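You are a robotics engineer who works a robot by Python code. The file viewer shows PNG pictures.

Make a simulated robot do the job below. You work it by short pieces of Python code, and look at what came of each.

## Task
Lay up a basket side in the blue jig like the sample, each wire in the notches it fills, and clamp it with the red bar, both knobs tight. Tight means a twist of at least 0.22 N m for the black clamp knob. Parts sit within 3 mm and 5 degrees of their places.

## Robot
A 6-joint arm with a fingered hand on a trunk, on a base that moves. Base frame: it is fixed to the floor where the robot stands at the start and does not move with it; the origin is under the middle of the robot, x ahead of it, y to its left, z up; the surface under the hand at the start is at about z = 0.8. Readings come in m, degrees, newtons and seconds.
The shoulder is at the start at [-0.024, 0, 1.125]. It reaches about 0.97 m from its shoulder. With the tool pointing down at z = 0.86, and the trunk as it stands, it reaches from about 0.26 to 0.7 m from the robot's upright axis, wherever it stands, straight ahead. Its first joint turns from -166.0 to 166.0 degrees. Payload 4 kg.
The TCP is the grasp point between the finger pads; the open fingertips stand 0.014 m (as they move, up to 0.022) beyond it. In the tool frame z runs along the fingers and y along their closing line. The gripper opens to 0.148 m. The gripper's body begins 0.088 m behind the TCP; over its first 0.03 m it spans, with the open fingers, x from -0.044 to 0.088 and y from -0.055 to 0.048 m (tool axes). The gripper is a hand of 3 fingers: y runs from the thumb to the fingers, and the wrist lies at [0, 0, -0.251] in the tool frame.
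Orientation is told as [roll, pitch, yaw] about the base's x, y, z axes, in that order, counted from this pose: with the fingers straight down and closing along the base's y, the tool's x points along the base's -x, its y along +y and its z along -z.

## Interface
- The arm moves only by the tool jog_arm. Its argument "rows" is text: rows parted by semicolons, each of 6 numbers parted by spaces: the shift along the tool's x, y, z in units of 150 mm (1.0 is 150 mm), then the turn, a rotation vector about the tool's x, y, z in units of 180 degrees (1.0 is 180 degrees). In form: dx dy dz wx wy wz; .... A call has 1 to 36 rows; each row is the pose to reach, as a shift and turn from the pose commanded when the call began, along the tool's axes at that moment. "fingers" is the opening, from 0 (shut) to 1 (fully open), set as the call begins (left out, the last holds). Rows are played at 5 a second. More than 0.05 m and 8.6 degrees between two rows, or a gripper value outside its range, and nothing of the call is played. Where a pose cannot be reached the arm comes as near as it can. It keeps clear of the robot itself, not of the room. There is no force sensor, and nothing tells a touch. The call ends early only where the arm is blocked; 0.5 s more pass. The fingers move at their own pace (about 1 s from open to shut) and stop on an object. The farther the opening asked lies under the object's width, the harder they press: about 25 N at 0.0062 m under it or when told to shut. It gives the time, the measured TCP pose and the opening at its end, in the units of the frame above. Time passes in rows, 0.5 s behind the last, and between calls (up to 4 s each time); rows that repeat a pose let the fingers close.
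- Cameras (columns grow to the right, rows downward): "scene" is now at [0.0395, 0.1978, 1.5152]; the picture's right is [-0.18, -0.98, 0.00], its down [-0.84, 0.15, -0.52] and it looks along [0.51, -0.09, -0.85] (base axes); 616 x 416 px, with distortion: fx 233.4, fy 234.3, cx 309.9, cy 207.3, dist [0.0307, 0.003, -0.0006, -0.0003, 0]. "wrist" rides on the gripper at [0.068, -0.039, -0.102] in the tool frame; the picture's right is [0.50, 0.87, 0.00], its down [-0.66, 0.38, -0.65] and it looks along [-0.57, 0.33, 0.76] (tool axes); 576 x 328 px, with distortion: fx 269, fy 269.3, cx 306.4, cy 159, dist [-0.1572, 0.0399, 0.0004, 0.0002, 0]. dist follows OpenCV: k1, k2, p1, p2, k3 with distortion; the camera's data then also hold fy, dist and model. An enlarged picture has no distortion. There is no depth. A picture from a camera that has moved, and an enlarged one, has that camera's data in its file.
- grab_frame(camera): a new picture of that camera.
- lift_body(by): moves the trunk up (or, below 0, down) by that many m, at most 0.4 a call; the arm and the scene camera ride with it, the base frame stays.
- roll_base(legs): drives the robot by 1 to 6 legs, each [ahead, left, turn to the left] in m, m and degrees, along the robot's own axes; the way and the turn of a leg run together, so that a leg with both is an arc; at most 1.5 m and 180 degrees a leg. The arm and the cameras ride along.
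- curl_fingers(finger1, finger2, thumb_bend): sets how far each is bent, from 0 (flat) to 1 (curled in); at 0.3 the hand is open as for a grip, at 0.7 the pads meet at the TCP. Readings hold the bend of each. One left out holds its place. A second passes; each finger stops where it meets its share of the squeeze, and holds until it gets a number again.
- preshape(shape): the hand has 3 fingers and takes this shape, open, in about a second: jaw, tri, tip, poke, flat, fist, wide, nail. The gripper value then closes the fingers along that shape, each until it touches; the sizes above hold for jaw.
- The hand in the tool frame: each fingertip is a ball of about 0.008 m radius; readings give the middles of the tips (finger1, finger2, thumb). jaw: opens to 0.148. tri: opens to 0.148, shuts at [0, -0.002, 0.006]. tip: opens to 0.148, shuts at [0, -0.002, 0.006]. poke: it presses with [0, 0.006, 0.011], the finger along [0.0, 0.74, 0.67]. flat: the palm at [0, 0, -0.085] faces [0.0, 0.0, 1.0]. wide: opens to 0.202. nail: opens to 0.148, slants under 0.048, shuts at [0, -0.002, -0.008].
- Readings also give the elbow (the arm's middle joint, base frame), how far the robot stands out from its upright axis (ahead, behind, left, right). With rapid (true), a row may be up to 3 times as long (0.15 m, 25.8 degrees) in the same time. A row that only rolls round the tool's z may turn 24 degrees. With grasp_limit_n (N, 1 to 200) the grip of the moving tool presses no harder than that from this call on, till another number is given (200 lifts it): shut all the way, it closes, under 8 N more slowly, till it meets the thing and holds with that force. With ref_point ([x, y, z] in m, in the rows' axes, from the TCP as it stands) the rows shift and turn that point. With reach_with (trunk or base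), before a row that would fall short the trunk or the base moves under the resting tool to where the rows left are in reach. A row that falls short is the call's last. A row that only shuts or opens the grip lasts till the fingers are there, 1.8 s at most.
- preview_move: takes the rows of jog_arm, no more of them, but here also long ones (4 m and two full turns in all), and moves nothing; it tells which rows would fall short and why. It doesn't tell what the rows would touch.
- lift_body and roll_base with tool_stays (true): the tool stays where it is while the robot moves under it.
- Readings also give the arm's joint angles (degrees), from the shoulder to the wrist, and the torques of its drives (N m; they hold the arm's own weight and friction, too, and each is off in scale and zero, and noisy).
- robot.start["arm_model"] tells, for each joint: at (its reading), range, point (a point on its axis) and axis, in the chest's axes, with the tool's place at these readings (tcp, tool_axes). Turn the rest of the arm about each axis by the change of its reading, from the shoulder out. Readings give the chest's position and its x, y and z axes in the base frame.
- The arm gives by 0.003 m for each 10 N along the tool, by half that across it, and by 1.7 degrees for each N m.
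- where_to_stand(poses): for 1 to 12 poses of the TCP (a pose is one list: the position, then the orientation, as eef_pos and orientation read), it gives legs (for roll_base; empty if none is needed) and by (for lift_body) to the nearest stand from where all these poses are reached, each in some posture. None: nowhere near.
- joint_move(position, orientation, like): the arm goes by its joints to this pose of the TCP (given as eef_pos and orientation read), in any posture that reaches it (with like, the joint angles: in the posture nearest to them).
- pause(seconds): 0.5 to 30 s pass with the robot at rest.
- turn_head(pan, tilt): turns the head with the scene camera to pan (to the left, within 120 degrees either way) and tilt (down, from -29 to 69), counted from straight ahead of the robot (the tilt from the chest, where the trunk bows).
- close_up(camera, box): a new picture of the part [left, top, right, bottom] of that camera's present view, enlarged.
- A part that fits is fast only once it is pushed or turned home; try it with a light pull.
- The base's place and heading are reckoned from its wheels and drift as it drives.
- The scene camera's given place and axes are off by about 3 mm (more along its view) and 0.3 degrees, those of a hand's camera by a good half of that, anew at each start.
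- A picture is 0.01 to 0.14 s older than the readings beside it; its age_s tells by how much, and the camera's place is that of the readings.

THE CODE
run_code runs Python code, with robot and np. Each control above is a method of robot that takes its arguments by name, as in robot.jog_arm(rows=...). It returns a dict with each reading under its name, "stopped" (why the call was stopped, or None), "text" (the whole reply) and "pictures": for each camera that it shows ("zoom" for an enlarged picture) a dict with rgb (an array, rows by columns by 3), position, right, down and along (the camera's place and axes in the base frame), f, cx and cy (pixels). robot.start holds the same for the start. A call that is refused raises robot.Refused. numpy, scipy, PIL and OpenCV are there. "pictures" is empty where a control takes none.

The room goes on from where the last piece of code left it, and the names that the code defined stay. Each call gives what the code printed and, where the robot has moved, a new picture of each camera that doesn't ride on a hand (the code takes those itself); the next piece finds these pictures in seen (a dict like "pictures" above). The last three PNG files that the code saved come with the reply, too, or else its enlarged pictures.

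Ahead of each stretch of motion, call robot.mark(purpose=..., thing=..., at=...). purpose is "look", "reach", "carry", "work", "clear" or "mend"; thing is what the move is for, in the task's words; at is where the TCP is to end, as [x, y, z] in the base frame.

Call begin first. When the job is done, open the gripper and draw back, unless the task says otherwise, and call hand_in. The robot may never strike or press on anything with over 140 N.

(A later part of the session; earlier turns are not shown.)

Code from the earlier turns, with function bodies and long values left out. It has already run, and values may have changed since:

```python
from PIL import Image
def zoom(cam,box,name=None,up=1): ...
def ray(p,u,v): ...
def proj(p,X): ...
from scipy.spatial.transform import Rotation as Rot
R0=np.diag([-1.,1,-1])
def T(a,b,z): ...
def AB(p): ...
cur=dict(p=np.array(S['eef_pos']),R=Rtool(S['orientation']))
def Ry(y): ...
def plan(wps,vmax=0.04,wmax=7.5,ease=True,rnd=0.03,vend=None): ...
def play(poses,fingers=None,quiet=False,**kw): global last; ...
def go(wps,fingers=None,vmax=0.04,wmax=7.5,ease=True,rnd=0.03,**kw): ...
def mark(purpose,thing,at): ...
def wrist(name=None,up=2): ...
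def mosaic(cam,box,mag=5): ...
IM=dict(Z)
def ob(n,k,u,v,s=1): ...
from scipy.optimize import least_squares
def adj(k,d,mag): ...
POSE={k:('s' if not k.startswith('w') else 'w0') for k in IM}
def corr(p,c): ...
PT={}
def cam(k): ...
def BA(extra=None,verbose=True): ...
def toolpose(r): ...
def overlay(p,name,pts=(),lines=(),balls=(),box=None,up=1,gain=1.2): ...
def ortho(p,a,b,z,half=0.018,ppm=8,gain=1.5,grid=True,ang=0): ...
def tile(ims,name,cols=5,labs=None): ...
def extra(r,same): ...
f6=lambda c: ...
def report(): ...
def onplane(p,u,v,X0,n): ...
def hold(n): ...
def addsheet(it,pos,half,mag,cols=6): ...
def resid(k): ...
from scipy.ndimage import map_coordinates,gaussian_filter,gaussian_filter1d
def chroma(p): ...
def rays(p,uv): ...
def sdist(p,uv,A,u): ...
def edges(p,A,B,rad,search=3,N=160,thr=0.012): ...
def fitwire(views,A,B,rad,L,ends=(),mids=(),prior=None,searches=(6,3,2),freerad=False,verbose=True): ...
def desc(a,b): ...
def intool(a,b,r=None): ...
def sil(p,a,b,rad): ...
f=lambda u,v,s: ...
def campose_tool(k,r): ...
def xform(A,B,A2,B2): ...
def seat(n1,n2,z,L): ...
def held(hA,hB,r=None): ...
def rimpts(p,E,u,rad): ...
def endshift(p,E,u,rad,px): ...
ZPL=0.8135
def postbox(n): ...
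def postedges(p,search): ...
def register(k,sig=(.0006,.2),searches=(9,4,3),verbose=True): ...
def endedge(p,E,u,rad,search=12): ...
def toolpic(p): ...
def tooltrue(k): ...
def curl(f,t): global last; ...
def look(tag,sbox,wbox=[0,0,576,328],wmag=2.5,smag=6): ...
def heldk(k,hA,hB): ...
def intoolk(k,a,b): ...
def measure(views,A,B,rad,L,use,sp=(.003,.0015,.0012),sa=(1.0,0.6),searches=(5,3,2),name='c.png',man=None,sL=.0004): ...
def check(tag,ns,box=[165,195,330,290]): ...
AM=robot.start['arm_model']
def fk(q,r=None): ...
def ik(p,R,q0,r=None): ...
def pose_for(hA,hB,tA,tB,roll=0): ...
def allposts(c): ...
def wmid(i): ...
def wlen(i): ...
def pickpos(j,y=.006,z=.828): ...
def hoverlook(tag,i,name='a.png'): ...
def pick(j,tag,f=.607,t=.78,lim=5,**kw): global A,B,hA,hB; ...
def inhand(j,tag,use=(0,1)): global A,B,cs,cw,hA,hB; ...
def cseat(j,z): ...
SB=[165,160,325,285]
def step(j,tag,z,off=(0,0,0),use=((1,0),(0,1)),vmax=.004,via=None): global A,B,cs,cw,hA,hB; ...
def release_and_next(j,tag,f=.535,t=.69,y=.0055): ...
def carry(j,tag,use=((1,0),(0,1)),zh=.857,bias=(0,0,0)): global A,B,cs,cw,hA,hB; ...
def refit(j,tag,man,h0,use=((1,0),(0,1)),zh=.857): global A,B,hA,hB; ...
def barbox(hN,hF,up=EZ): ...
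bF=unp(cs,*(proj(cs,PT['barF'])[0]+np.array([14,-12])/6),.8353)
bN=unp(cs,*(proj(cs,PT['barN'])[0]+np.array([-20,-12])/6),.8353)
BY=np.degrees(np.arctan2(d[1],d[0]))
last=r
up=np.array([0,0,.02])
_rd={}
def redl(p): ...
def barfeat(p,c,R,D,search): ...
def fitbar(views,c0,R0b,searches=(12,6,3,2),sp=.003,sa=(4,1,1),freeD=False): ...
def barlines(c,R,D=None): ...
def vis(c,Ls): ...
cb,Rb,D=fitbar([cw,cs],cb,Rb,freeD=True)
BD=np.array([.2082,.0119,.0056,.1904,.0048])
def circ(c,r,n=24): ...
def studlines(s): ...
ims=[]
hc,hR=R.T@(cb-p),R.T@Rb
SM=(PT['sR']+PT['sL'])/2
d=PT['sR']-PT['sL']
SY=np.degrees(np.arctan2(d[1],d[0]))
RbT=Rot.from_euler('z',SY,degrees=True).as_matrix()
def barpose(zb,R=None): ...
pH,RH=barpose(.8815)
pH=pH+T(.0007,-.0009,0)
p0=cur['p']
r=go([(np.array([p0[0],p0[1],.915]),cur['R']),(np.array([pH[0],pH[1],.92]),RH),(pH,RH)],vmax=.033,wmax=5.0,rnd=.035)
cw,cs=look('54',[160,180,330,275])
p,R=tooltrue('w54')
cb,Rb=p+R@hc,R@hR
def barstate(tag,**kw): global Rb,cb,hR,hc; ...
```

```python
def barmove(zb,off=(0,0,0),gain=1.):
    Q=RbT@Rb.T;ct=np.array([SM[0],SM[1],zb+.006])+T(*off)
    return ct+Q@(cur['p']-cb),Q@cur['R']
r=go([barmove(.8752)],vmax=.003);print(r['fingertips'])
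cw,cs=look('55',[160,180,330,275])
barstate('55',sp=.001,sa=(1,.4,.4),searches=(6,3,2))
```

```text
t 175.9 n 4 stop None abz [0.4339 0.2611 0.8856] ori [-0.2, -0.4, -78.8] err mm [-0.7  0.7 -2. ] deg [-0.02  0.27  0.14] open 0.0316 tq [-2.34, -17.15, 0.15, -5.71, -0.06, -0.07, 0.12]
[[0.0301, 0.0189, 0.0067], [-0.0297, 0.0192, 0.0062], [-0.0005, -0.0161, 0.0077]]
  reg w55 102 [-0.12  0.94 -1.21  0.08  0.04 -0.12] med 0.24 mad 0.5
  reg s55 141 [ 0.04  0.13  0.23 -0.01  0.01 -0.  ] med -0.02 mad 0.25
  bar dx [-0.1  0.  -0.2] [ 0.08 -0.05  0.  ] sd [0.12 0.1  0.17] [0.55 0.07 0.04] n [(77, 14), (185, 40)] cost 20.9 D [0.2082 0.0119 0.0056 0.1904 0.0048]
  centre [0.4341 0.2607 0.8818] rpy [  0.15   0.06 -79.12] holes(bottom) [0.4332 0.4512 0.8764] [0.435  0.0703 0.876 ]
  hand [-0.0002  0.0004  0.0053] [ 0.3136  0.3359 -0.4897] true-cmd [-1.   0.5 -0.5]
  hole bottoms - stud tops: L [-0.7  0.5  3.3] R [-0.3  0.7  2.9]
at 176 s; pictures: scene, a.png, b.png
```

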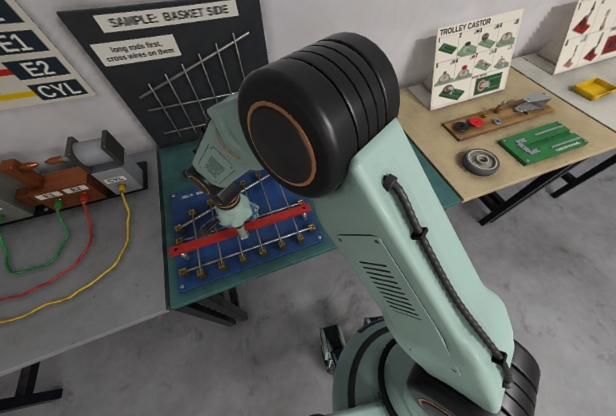

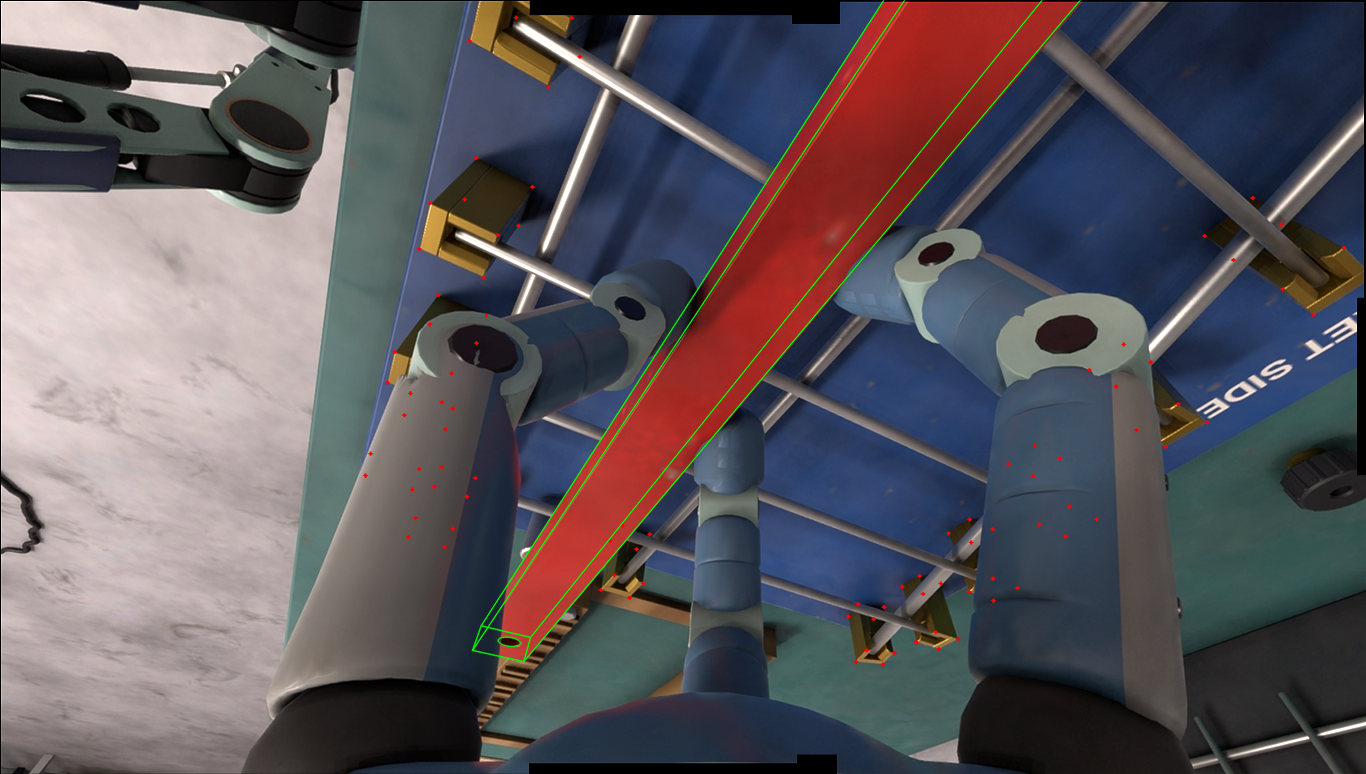

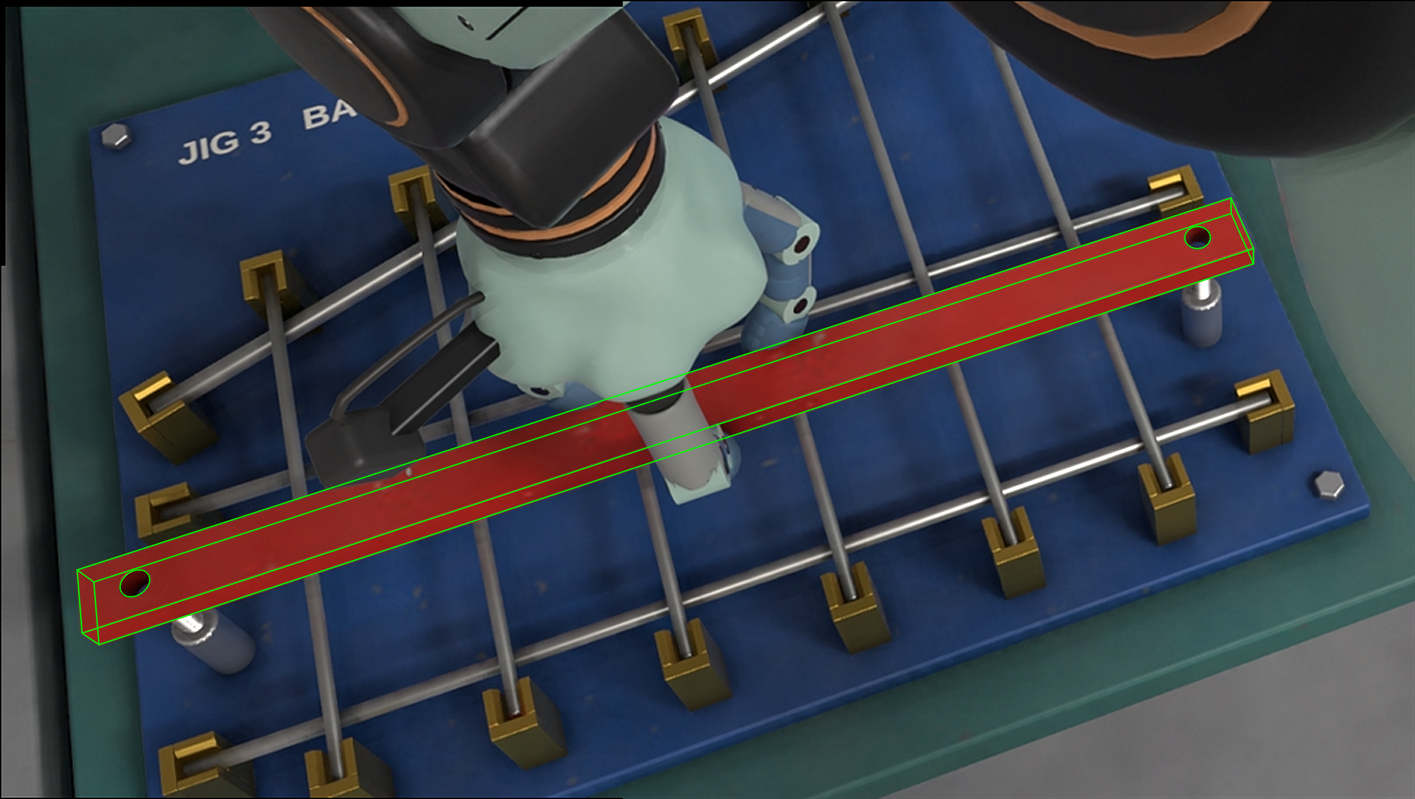

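```python
r=go([barmove(.874,off=(-.0001,.0001,0)),barmove(.8645,off=(-.0001,.0001,0))],vmax=.003,rnd=0);print(r['fingertips'])
cw,cs=look('56',[160,180,330,275])
barstate('56',sp=.002,sa=(1,1,.4),searches=(10,5,3,2))
```

```text
t 177.4 n 6 stop None abz [0.435  0.2609 0.8763] ori [-0.1, -0.4, -78.8] err mm [-0.1  1.  -0. ] deg [0.08 0.04 0.2 ] open 0.0316 tq [-2.04, -17.42, 0.06, -5.5, -0.06, -0.22, 0.1]
[[0.0301, 0.0189, 0.0067], [-0.0297, 0.0192, 0.0062], [-0.0005, -0.0161, 0.0077]]
  reg w56 106 [-1.43  0.24 -0.14  0.13  0.13 -0.05] med 0.26 mad 0.5
  reg s56 143 [ 0.03  0.12  0.25 -0.    0.01 -0.  ] med 0.01 mad 0.25
  bar dx [ 0.1 -0.  -0.1] [ 0.24 -0.04 -0.07] sd [0.13 0.1  0.18] [0.56 0.07 0.05] n [(74, 14), (184, 40)] cost 21.4 D [0.2082 0.0119 0.0056 0.1904 0.0048]
  centre [0.4358 0.2598 0.8713] rpy [  0.46   0.07 -79.2 ] holes(bottom) [0.4351 0.4502 0.866 ] [0.4365 0.0694 0.8655]
  hand [-0.0003  0.0004  0.0054] [ 0.5564  0.2988 -0.5609] true-cmd [0.3 0.1 0.5]
  hole bottoms - stud tops: L [ 1.3 -0.4 -7.1] R [ 1.2 -0.3 -7.6]
at 177 s; pictures: scene, a.png, b.png
```

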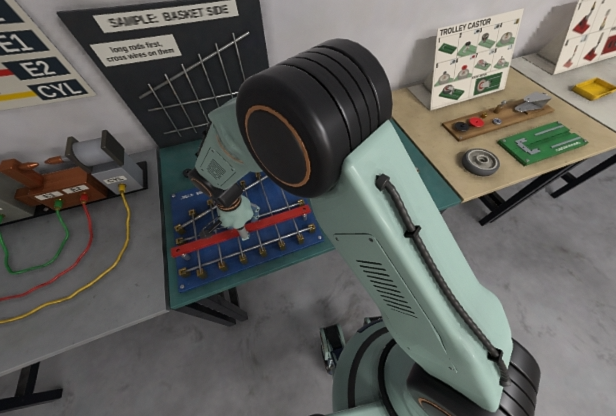

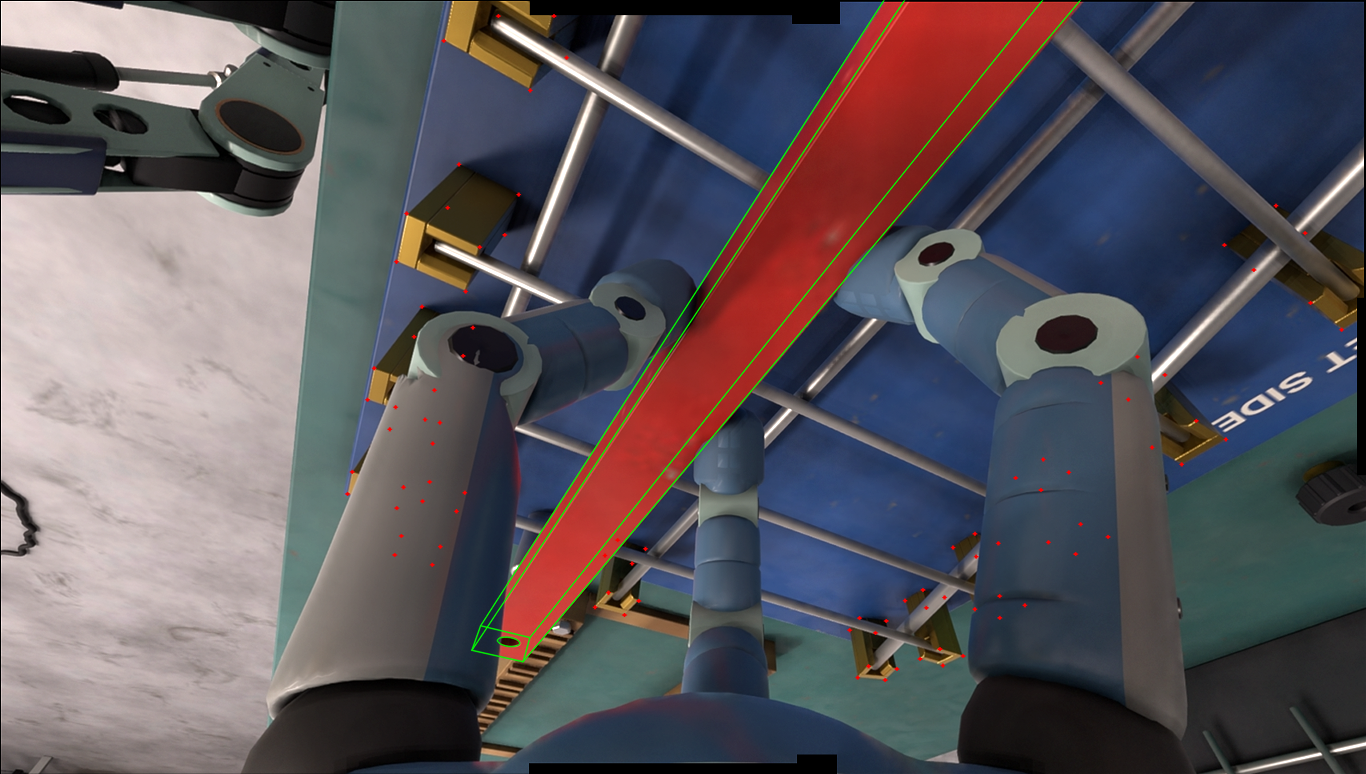

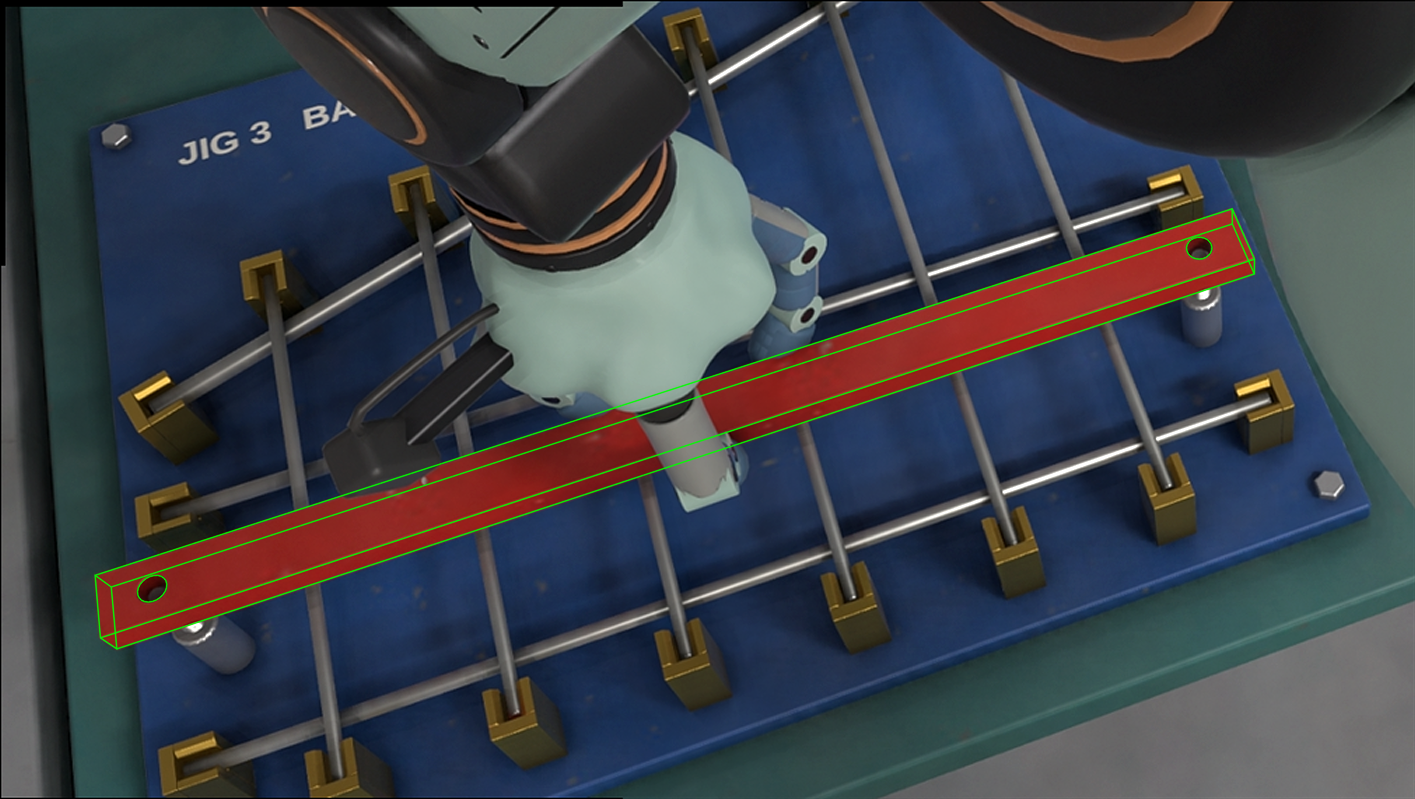

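```python
r=go([barmove(.8487,off=(.0003,0,0))],vmax=.004);print(r['fingertips'])
cw,cs=look('57',[160,180,330,275])
barstate('57',sp=.002,sa=(1,1,.4),searches=(10,5,3,2))
```

```text
t 178.9 n 7 stop None abz [0.4343 0.2614 0.8607] ori [-0.7, -0.7, -78.8] err mm [0. 1. 1.] deg [-0.17  0.13  0.19] open 0.0313 tq [-1.3, -16.63, 0.09, -4.34, -0.06, -0.12, 0.04]
[[0.0301, 0.0189, 0.0067], [-0.0297, 0.0192, 0.0062], [-0.0005, -0.0161, 0.0077]]
  reg w57 107 [-0.07  1.83 -0.71  0.19  0.06 -0.1 ] med 0.25 mad 0.48
  reg s57 143 [ 0.02  0.1   0.22 -0.    0.01 -0.01] med -0.0 mad 0.25
  bar dx [-0.1 -0.1  0.7] [-0.22  0.25 -0.03] sd [0.19 0.12 0.25] [0.51 0.12 0.06] n [(85, 4), (166, 27)] cost 28.8 D [0.2082 0.0119 0.0056 0.1904 0.0048]
  centre [0.4341 0.26   0.8559] rpy [ -0.3    0.11 -79.22] holes(bottom) [0.4335 0.4504 0.8507] [0.4347 0.0696 0.8499]
  hand [-0.0002  0.0003  0.0047] [ 0.3362  0.5453 -0.5843] true-cmd [-0.4 -0.1  0.9]
  hole bottoms - stud tops: L [ -0.4  -0.2 -22.4] R [ -0.6  -0.1 -23.2]
at 179 s; pictures: scene, a.png, b.png
```

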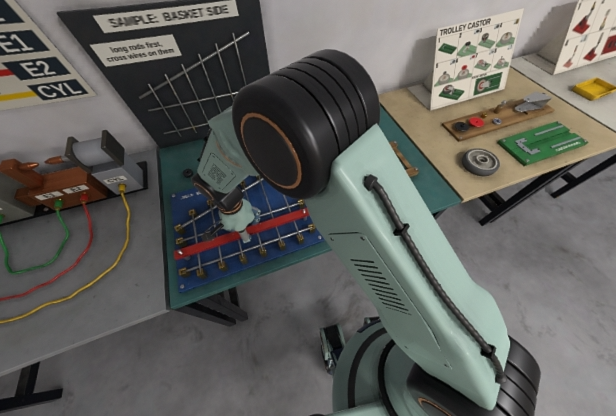

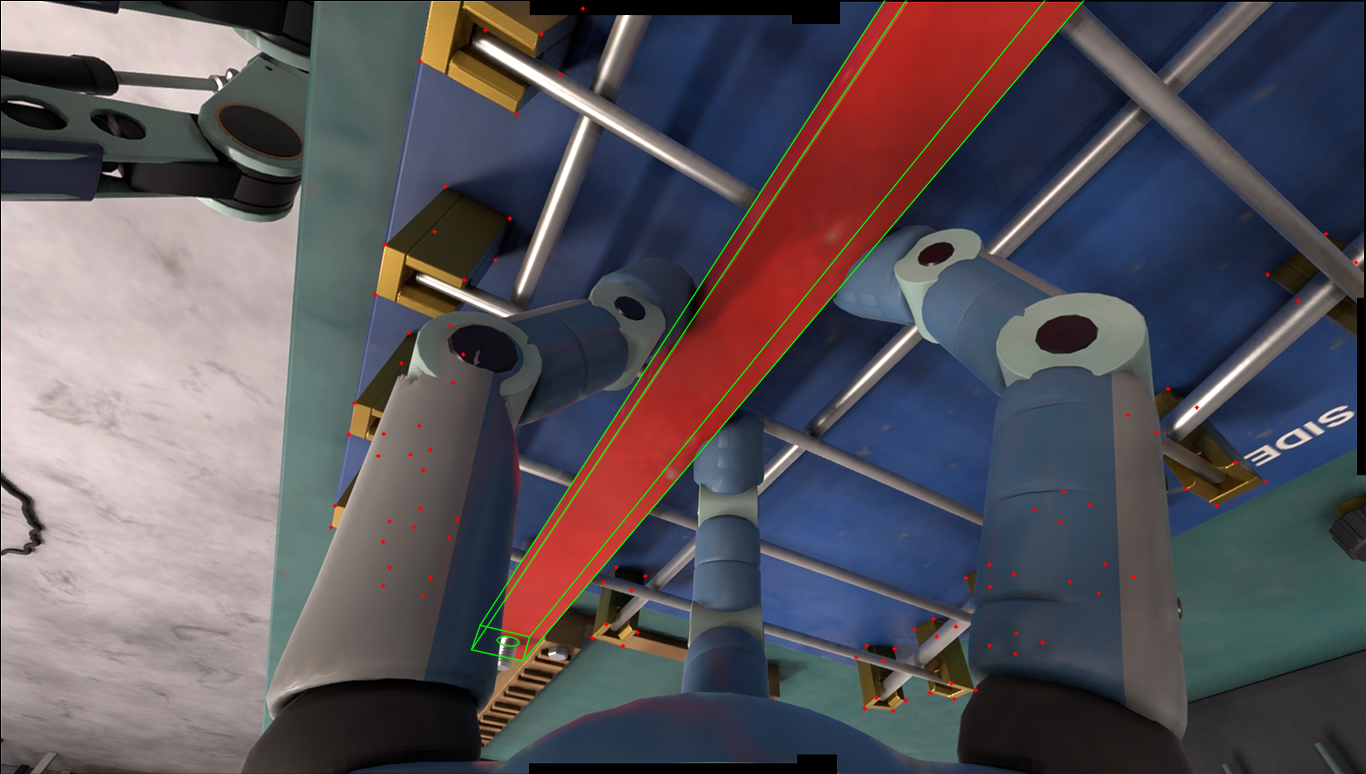

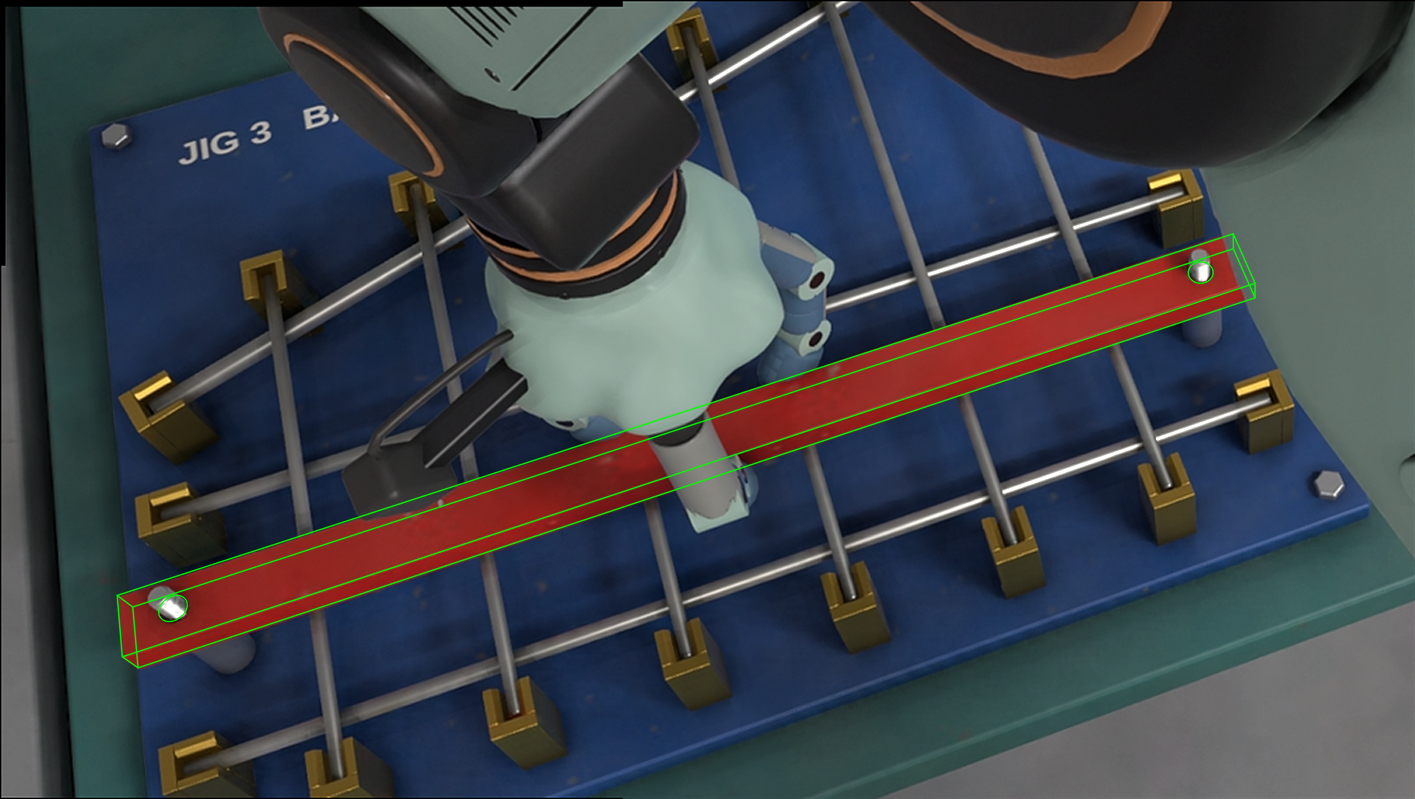

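```python
r=robot.grab_frame(camera='scene')
im=np.asarray(r['pictures']['scene']['rgb']).astype(np.uint8)
Image.fromarray(im).resize((1232,832),Image.LANCZOS).save('a.png')
ims=[]
for k in ['w4','w19','w23','w54']:
    c=cam(k)
    uv=proj(c,PT['k1'])[0];print(k,uv,AB(c['position']),c['rgb'].shape)
    ims.append(Image.fromarray(overlay(c,None,box=[uv[0]-80,uv[1]-60,uv[0]+80,uv[1]+60],up=3,gain=2.0)))
W=Image.new('RGB',(960,720))
for i,x in enumerate(ims): W.paste(x,((i%2)*480,(i//2)*360))
W.save('b.png')
print(list(IM.keys()))
```

```text
w4 [1662.1491  740.4595] [0.4502 0.3308 0.9658] (1160, 1703, 3)
w19 [ 137.4528 -191.4902] [0.6416 0.201  0.9682] (968, 1708, 3)
w23 [361.5652 748.5752] [0.3957 0.3638 0.963 ] (968, 1708, 3)
w54 [1657.88    595.9009] [0.3909 0.3297 0.9925] (968, 1708, 3)
['sample', 'jig', 'rack', 'jl', 'jr', 'rk', 'knobs', 'samp', 'w_rk', 'w_j', 'w_j2', 's1', 'w1', 'w2', 's2', 'w3', 's3', 'w4', 's4', 'w5', 's5', 's6', 'w7', 'w8', 'w9', 'w10', 'w11', 'w12', 'w13', 's13', 's14', 'w14', 's15', 'w16', 's16', 'w17', 'w18', 's18', 'w19', 's19', 'w20', 's20', 'w21', 's21', 'w22a', 'w22b', 's22b', 'w22c', 'w23', 's23', 'w24', 's24', 'w25', 's25', 'w26', 's26', 'w27a', 'w27b', 's27b', 'w28', 's28', 'w29', 's29', 'w30', 's30', 'w31a', 'w31b', 's31b', 'w31c', 'w32', 's32', 'w33', 's33', 'w34', 's34', 'w35a', 'w35b', 's35b', 'w36', 's36', 'w37', 's37', 'w38', 's38', 'w39a', 'w39b', 's39b', 'w39c', 'w40', 's40', 'w41', 's41', 'w42', 's42', 'w43a', 'w43b', 's43b', 'w44a', 'w44b', 's44b', 'w45', 's45', 'w46', 's46', 'w47', 's47', 'w48', 'w49', 's49', 'w50', 's50', 'w51', 'w52', 'w53', 's53', 'w54', 's54', 'w55', 's55', 'w56', 's56', 'w57', 's57']
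at 179 s; pictures: a.png, b.png
```

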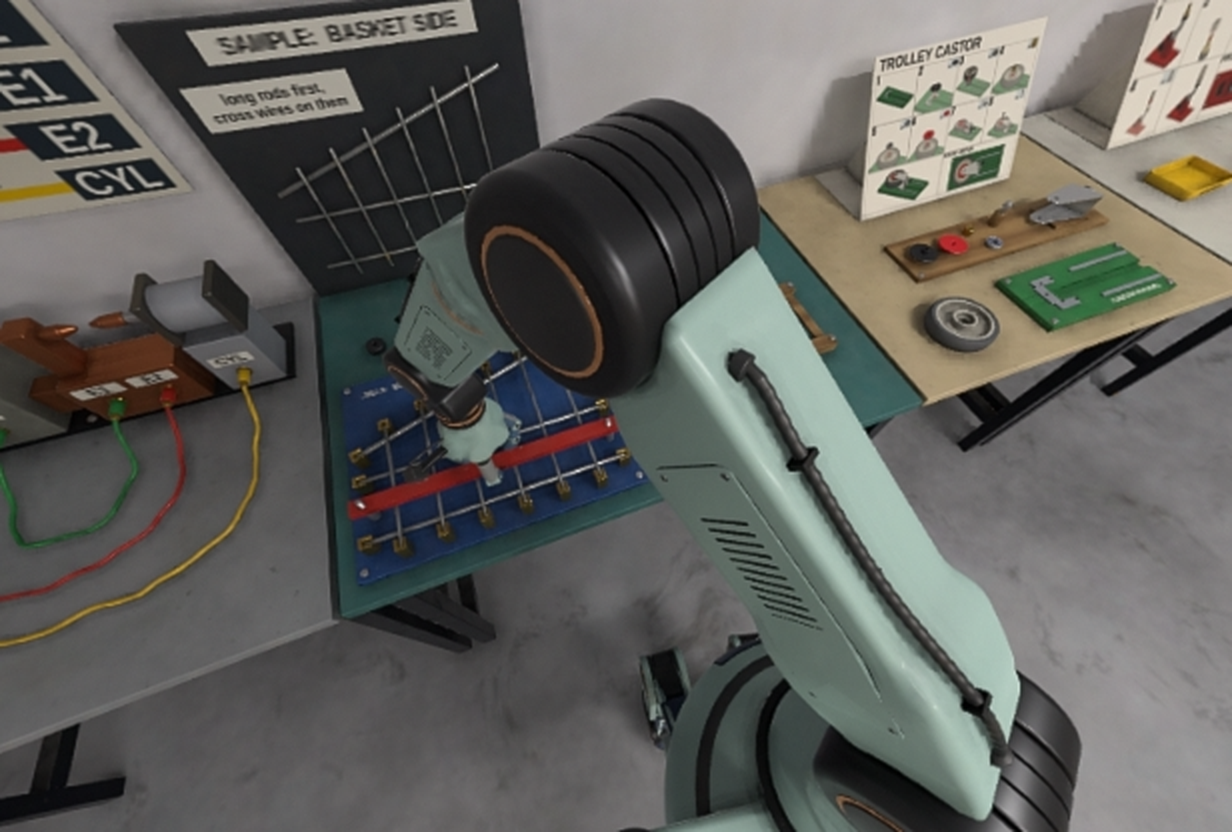

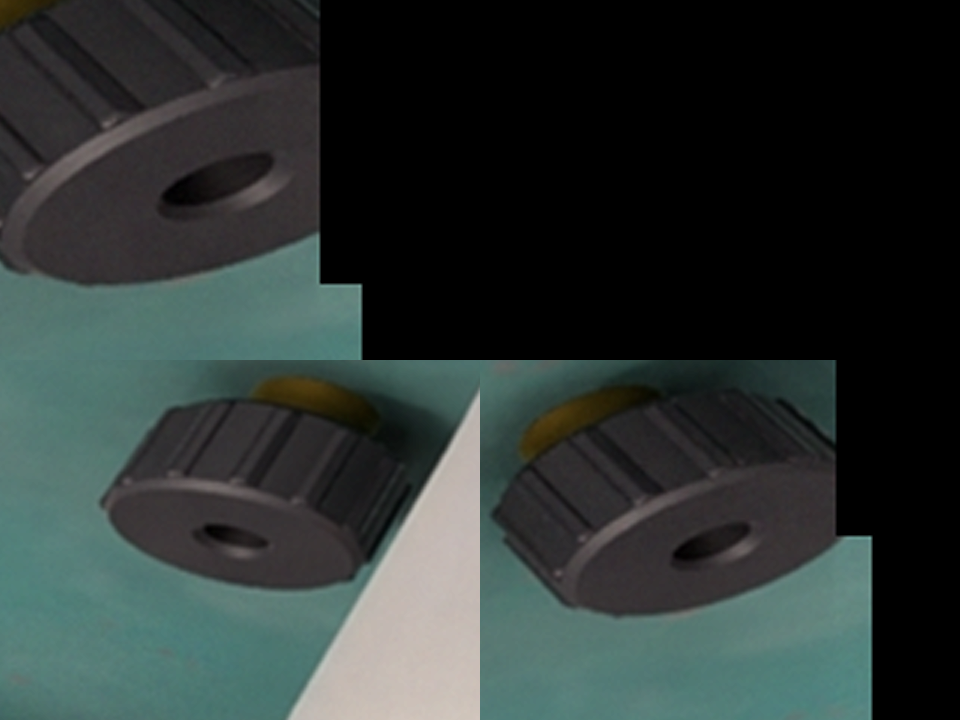

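```python
# hole centre on the top face
obs=[]
for k,(x,y) in {'w4':(226,188),'w23':(236,540-360),'w54':(712-480,544-360)}.items():
    c=cam(k);uv=proj(c,PT['k1'])[0]
    u=np.array([int(uv[0]-80)+x/3,int(uv[1]-60)+y/3]);obs.append((c,u))
def res(X): return np.concatenate([proj(c,X)[0]-u for c,u in obs])
o=least_squares(res,PT['k1']);print(AB(o.x),o.fun)
K=o.x
ims=[]
for k in ['w4','w23','w54']:
    c=cam(k);uv=proj(c,K)[0]
    L=[circ(K,.017),circ(K,.0045),circ(K-[0,0,.013],.017),circ(np.r_[K[:2],.8035],.009)]
    ims.append(Image.fromarray(overlay(c,None,lines=L,box=[uv[0]-110,uv[1]-110,uv[0]+110,uv[1]+50],up=3,gain=2.0)[::-1,::-1]))
W=Image.new('RGB',(1320,960))
for i,x in enumerate(ims): W.paste(x,((i%2)*660,(i//2)*480))
W.save('b.png')
```

```text
[0.7726 0.2993 0.8218] [ 0.0961 -0.5255 -0.2282 -0.4741  0.1859  0.7944]
at 179 s; pictures: b.png
```

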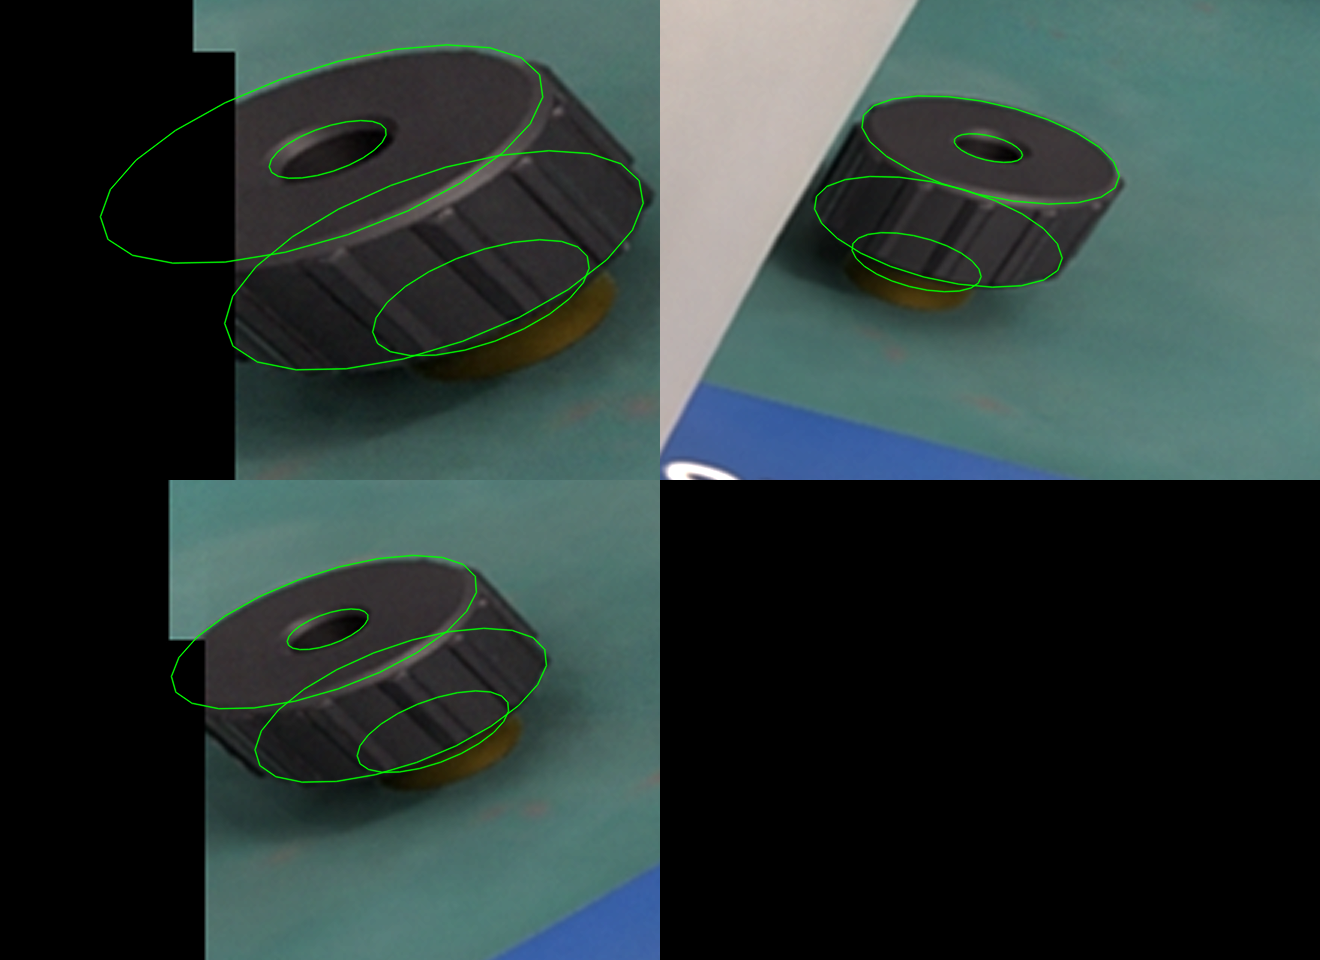

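```python
print(robot.start['text'] if 'text' in robot.start else list(robot.start.keys()))
IM['s58']=mosaic('scene',[0,200,480,416],3);POSE['s58']='s'
c=cam('s58')
L=[]
for a in np.arange(-.1,.71,.1):
    L.append([T(a,b,0) for b in np.linspace(-.4,.9,5)])
for b in np.arange(-.4,.91,.1):
    L.append([T(a,b,0) for a in np.linspace(-.1,.7,5)])
im=overlay(c,None,lines=L,pts=[T(0,0,0),T(.3,.5,0),T(.3,0,0),T(.5,.5,0)],gain=1.4)
Image.fromarray(im).save('a.png');print(im.shape)
Image.fromarray(overlay(c,None,gain=1.6)).save('b.png')
```

```text
time: 0.0
eef_pos: [0.3351, -0.0819, 1.0888]
orientation: [0.0, 0.0, -0.1]
opening: 0.1476
shape: jaw
bend: [0.3, 0.3, 0.3]
fingertips: [[0.0712, 0.0411, 0.0056], [-0.0709, 0.0399, 0.006], [0.0002, -0.0817, 0.0061]]
joint angles: [13.9, -4.1, 0.0, 120.0, 2.2, 56.8, -105.0]
joint torques: [-0.45, -7.85, -0.24, -6.03, -0.13, -0.13, 0.14]
elbow: [0.0357, -0.0024, 1.4969]
trunk travel left (down, up): [-0.275, 0.042]
robot x, y, heading: [0.0005, -0.0006, -0.2]
stands out: [0.418, 0.278, 0.345, 0.26]
chest position: [-0.0542, -0.0001, 1.1303]
chest axes: [[0.9912, 0.0, -0.1322], [0.0, 1.0, 0.0], [0.1322, 0.0, 0.9912]]
head pan, tilt: [-10.3, 58.6]
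(633, 1396, 3)
at 179 s; pictures: a.png, b.png
```

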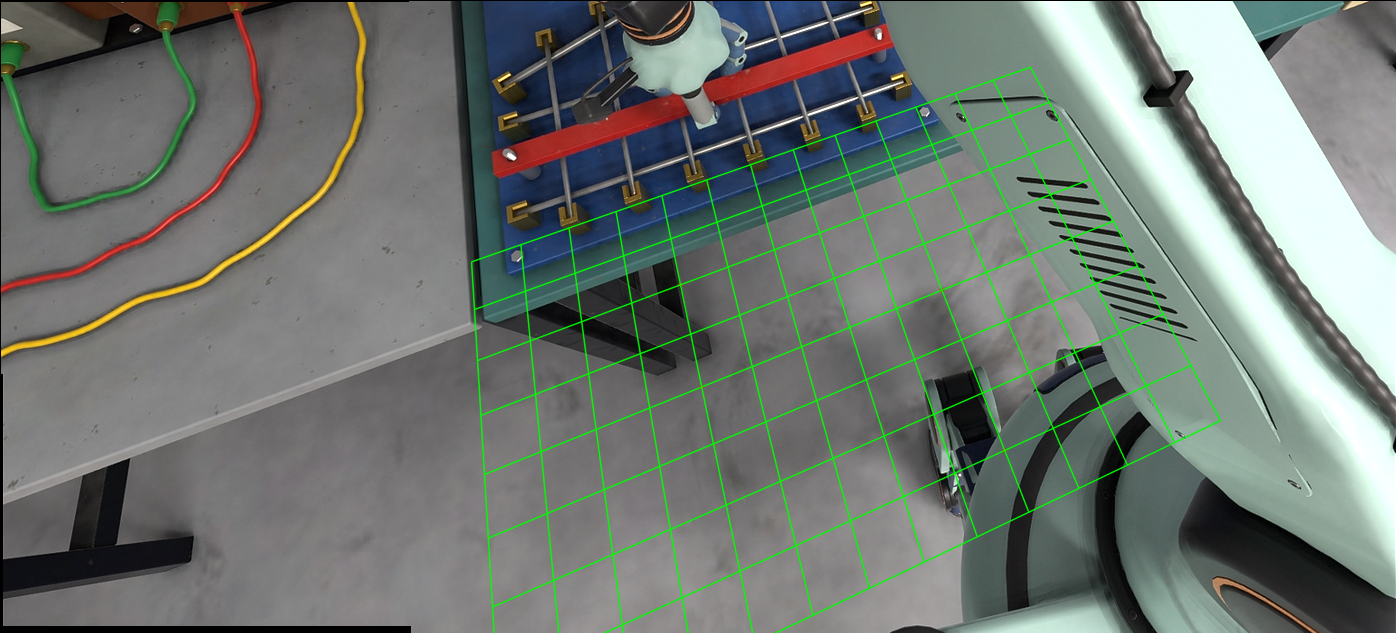

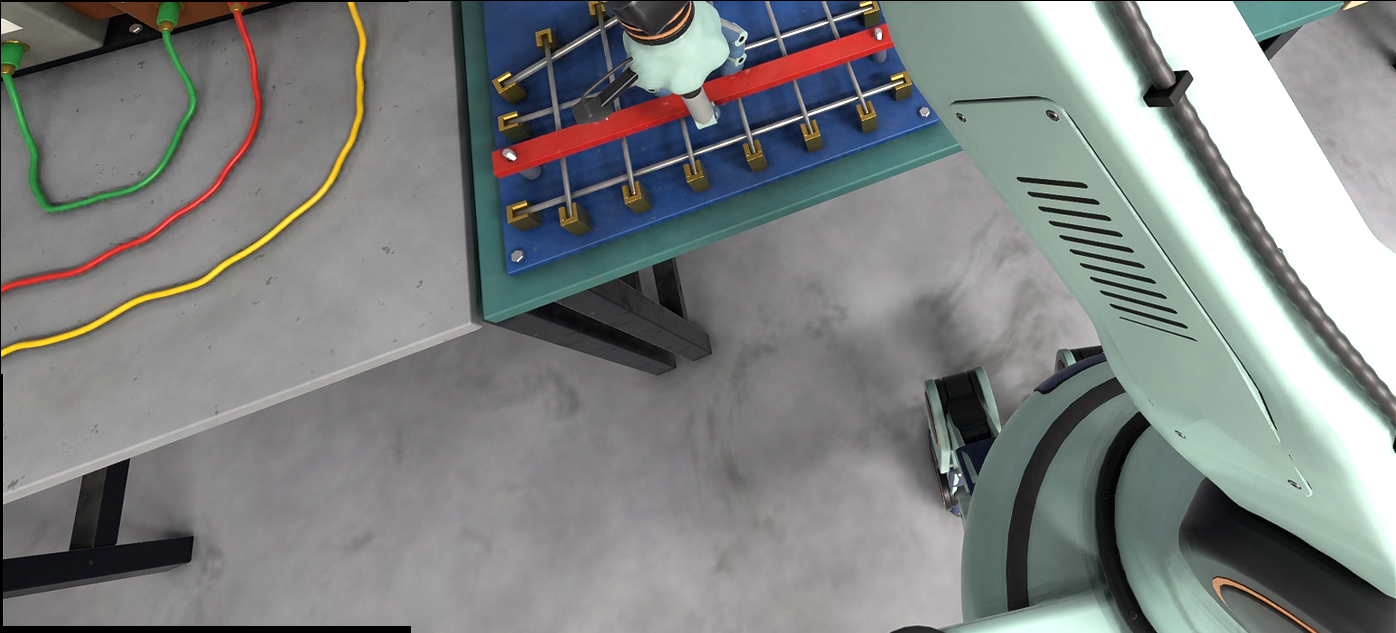

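```python
for nm,(u,v) in {'knee front':(955,370),'knee left':(925,385),'rknee':(1075,350),'wheel':(945,505),'chest left':(962,560),'chest front':(1070,368),'foot1':(712,353),'foot2':(677,366),'foot L':(192,560)}.items():
    o,d=ray(c,u,v)
    print(nm,[(z,tuple(np.round(AB(o+d*(z-o[2])/d[2])[:2],3))) for z in ([0,.3,.5,.7] if 'chest' not in nm else [1.0,1.1,1.15])])
z=zoom('scene',[290,290,440,400],'a.png',up=1.8)
def P(p,yaw): return list(np.round(p,4))+[0,0,yaw]
for ps in ([P(T(.772,.2993,.826),-80),P(T(.774,.4155,.826),-80),P(T(.4353,.0697,.89),-80),P(T(.4339,.4506,.89),-80)],
           [P(T(.772,.2993,.826),-80),P(T(.772,.2993,.9),-80),P(T(.774,.4155,.826),-80),P(T(.774,.4155,.9),-80)]):
    r=robot.where_to_stand(poses=ps);print(r['text'])
```

```text
knee front [(0, (np.float64(0.154), np.float64(0.033))), (0.3, (np.float64(0.138), np.float64(0.063))), (0.5, (np.float64(0.128), np.float64(0.083))), (0.7, (np.float64(0.117), np.float64(0.104)))]
knee left [(0, (np.float64(0.15), np.float64(0.097))), (0.3, (np.float64(0.135), np.float64(0.114))), (0.5, (np.float64(0.125), np.float64(0.126))), (0.7, (np.float64(0.115), np.float64(0.138)))]
rknee [(0, (np.float64(0.103), np.float64(-0.202))), (0.3, (np.float64(0.097), np.float64(-0.125))), (0.5, (np.float64(0.093), np.float64(-0.074))), (0.7, (np.float64(0.09), np.float64(-0.023)))]
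wheel [(0, (np.float64(-0.039), np.float64(0.135))), (0.3, (np.float64(-0.016), np.float64(0.145))), (0.5, (np.float64(-0.001), np.float64(0.152))), (0.7, (np.float64(0.013), np.float64(0.158)))]
chest left [(1.0, (np.float64(0.008), np.float64(0.17))), (1.1, (np.float64(0.021), np.float64(0.173))), (1.15, (np.float64(0.027), np.float64(0.174)))]
chest front [(1.0, (np.float64(0.075), np.float64(0.063))), (1.1, (np.float64(0.075), np.float64(0.087))), (1.15, (np.float64(0.075), np.float64(0.099)))]
foot1 [(0, (np.float64(0.35), np.float64(0.467))), (0.3, (np.float64(0.295), np.float64(0.412))), (0.5, (np.float64(0.259), np.float64(0.374))), (0.7, (np.float64(0.222), np.float64(0.337)))]
foot2 [(0, (np.float64(0.352), np.float64(0.536))), (0.3, (np.float64(0.297), np.float64(0.467))), (0.5, (np.float64(0.26), np.float64(0.421))), (0.7, (np.float64(0.223), np.float64(0.374)))]
foot L [(0, (np.float64(0.348), np.float64(1.379))), (0.3, (np.float64(0.293), np.float64(1.143))), (0.5, (np.float64(0.257), np.float64(0.985))), (0.7, (np.float64(0.221), np.float64(0.827)))]
legs: [[0.225, 0.225, 0.0]]
by: -0.2
legs: [[0.3, 0.225, 0.0], [0.0, 0.0, 15.0]]
by: -0.2
at 179 s; pictures: scene, a.png
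```

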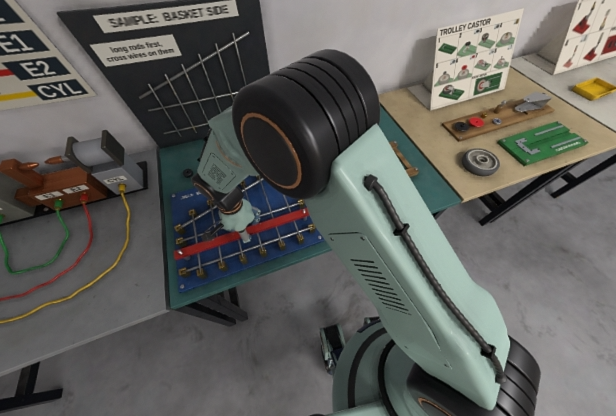

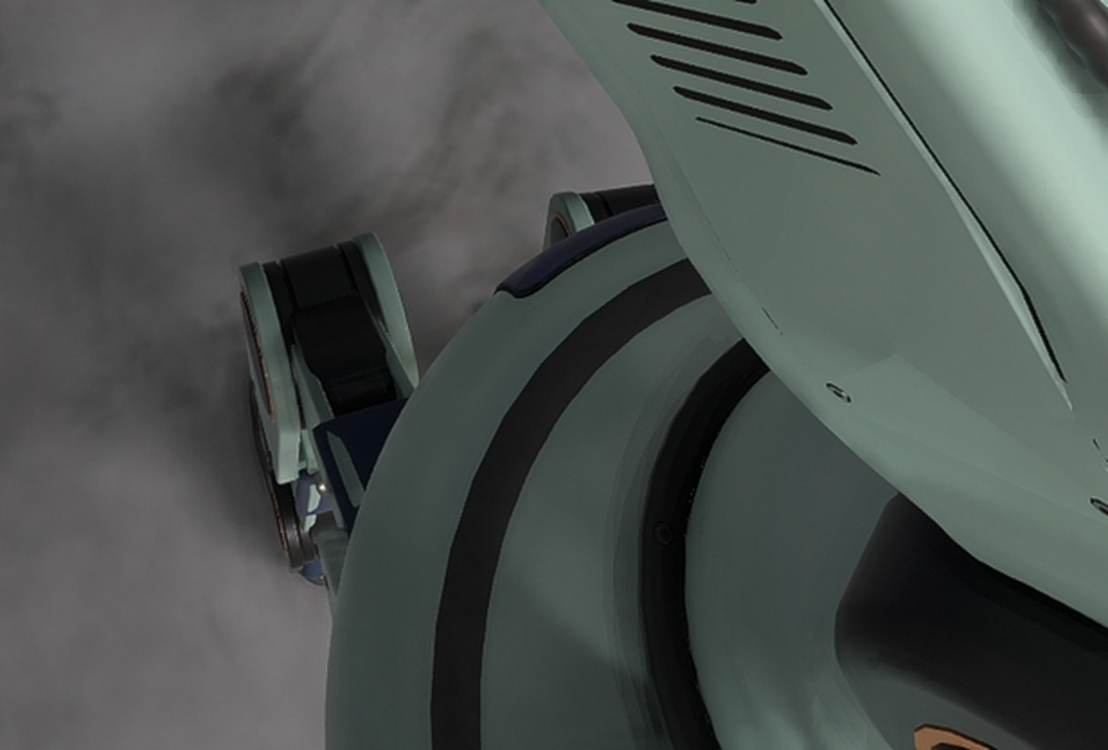

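```python
print(AM['range'])
def fake(a0,b0,hd):
    Rz=Rot.from_euler('z',hd,degrees=True).as_matrix()
    return {'chest axes':(Rz@np.array(last['chest axes']).T).T,'chest position':T(a0,b0,0)+Rz@np.array(last['chest position'])}
for a0,b0,hd in [(.10,.30,10.6),(.12,.30,10.6),(.13,.30,10.6),(.15,.30,10.6),(.13,.26,10.6)]:
    r=fake(a0,b0,hd);print(a0,b0,hd)
    for nm,p in [('k1',T(.772,.2993,.824)),('k2',T(.774,.4155,.824)),('k2up',T(.774,.4155,.92)),('sR',T(.4353,.0697,.88)),('sL',T(.4339,.4506,.88)),('mid',T(.60,.28,.95))]:
        print('  ',nm,ik(p,Ry(-79),[0,50,0,70,0,50,0],r))
```

```text
[[-164.0, 164.0], [-84.0, 118.0], [0.0, 0.0], [2.0, 147.0], [-164.0, 164.0], [-115.0, 115.0], [-172.0, 172.0]]
0.1 0.3 10.6
   k1 (array([ 0.1, 66.2,  0. , 42.7,  0. , 63.6, -0.5]), 0.0)
   k2 (array([-9.4, 70. ,  0. , 34.8, -1.3, 67.7,  9.4]), 0.0)
   k2up (array([-9.5, 62. ,  0. , 35.2, -1.3, 75.3,  9.4]), 0.0)
   sR (array([ 32.9,  26.5,   0. , 119.9,   8.9,  27.6, -41. ]), 0.0)
   sL (array([-23. ,  22.5,   0. , 127.3,  -7.5,  23.4,  29.3]), 0.0)
   mid (array([ 2.3, 27.7,  0. , 98. ,  0.4, 46.7, -2.9]), 0.0)
0.12 0.3 10.6
   k1 (array([ 0.1, 61.4,  0. , 53. ,  0. , 58.1, -0.5]), 0.0)
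   k2 (array([-9.6, 64.1,  0. , 47.3, -1.4, 61.1,  9.9]), 0.0)
   k2up (array([-9.8, 56. ,  0. , 47.6, -1.4, 68.9,  9.8]), 0.0)
   sR (array([ 34.4,  25.1,   0. , 123.1,   9.9,  25.8, -43.5]), 0.0)
   sL (array([-24.2,  21.1,   0. , 130.7,  -8.5,  21.5,  31.5]), 0.0)
   mid (array([  2.3,  25.3,   0. , 102.5,   0.4,  44.6,  -3. ]), 0.0)
0.13 0.3 10.6
   k1 (array([ 0.1, 59.4,  0. , 57.3,  0. , 55.7, -0.5]), 0.0)
   k2 (array([-9.8, 61.9,  0. , 52.1, -1.5, 58.5, 10.1]), 0.0)
   k2up (array([-10. ,  53.7,   0. ,  52.4,  -1.4,  66.5,  10.1]), 0.0)
   sR (array([ 35.2,  24.5,   0. , 124.7,  10.4,  25. , -44.8]), 0.0)
   sL (array([-24.9,  20.4,   0. , 132.4,  -9.1,  20.6,  32.8]), 0.0)
   mid (array([  2.4,  24.1,   0. , 104.7,   0.5,  43.6,  -3.1]), 0.0)
0.15 0.3 10.6
   k1 (array([ 0.1, 55.9,  0. , 64.9,  0. , 51.6, -0.5]), 0.0)
   k2 (array([-10.1,  58.1,   0. ,  60.4,  -1.6,  54.1,  10.6]), 0.0)
   k2up (array([-10.3,  49.6,   0. ,  60.6,  -1.5,  62.3,  10.5]), 0.0)
   sR (array([ 36.9,  23.2,   0. , 127.8,  11.6,  23.3, -47.7]), 0.0)
   sL (array([-26.3,  19.1,   0. , 135.6, -10.5,  18.7,  35.6]), 0.0)
   mid (array([  2.5,  21.8,   0. , 109. ,   0.5,  41.6,  -3.2]), 0.0)
0.13 0.26 10.6
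   k1 (array([-3.4, 59.6,  0. , 56.8, -0.5, 56. ,  3.2]), 0.0)
   k2 (array([-13.1,  63.8,   0. ,  48.3,  -2. ,  60.6,  13.5]), 0.0)
   k2up (array([-13.3,  55.6,   0. ,  48.5,  -1.9,  68.5,  13.5]), 0.0)
   sR (array([ 30.3,  22.3,   0. , 128.8,  10. ,  22.7, -39.6]), 0.0)
   sL (array([-30.4,  22.2,   0. , 129. , -10. ,  22.6,  39.1]), 0.0)
   mid (array([ -2.4,  24.1,   0. , 104.7,  -0.4,  43.6,   2.3]), 0.0)
at 179 s; pictures: none, as the robot has not moved
```

```python
pm=T(.60,.28,.95)
print(ik(pm,Ry(-79),last['joint angles']))
mark('clear','red bar',pm)
p0=cur['p'].copy()
ps=hold(2)+plan([(p0+[0,0,.05],cur['R']),(T(.47,.265,.945),Ry(-79)),(pm,Ry(-79))],.035,7.5,True,.04)
r=play(ps,fingers=.5,grasp_limit_n=25)
print(r['fingertips'])
cw,cs=look('59',SB)
overlay(cw,'a.png',pts=allposts(cw),up=.8,gain=1.3)
overlay(cs,'b.png',up=1.3);
```

```text
(array([-35.1,  53.9,   0. ,  49.3,  -4.6,  70.6,  25.4]), 0.0)
t 182.8 n 11 stop None abz [0.6008 0.2811 0.9505] ori [-0.4, -0.1, -78.8] err mm [0.8 1.1 0.5] deg [-0.18  0.37  0.2 ] open 0.0748 tq [-2.28, -20.95, 0.0, -6.82, -0.11, -0.11, 0.11]
[[0.04, 0.0231, 0.0059], [-0.0385, 0.0229, 0.0062], [-0.0001, -0.0448, 0.0058]]
  reg w59 96 [ 0.07  1.15 -0.7   0.04 -0.   -0.16] med 0.25 mad 0.28
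  reg s59 144 [ 0.06  0.09  0.05 -0.    0.02  0.  ] med 0.01 mad 0.25
at 183 s; pictures: scene, a.png, b.png
```

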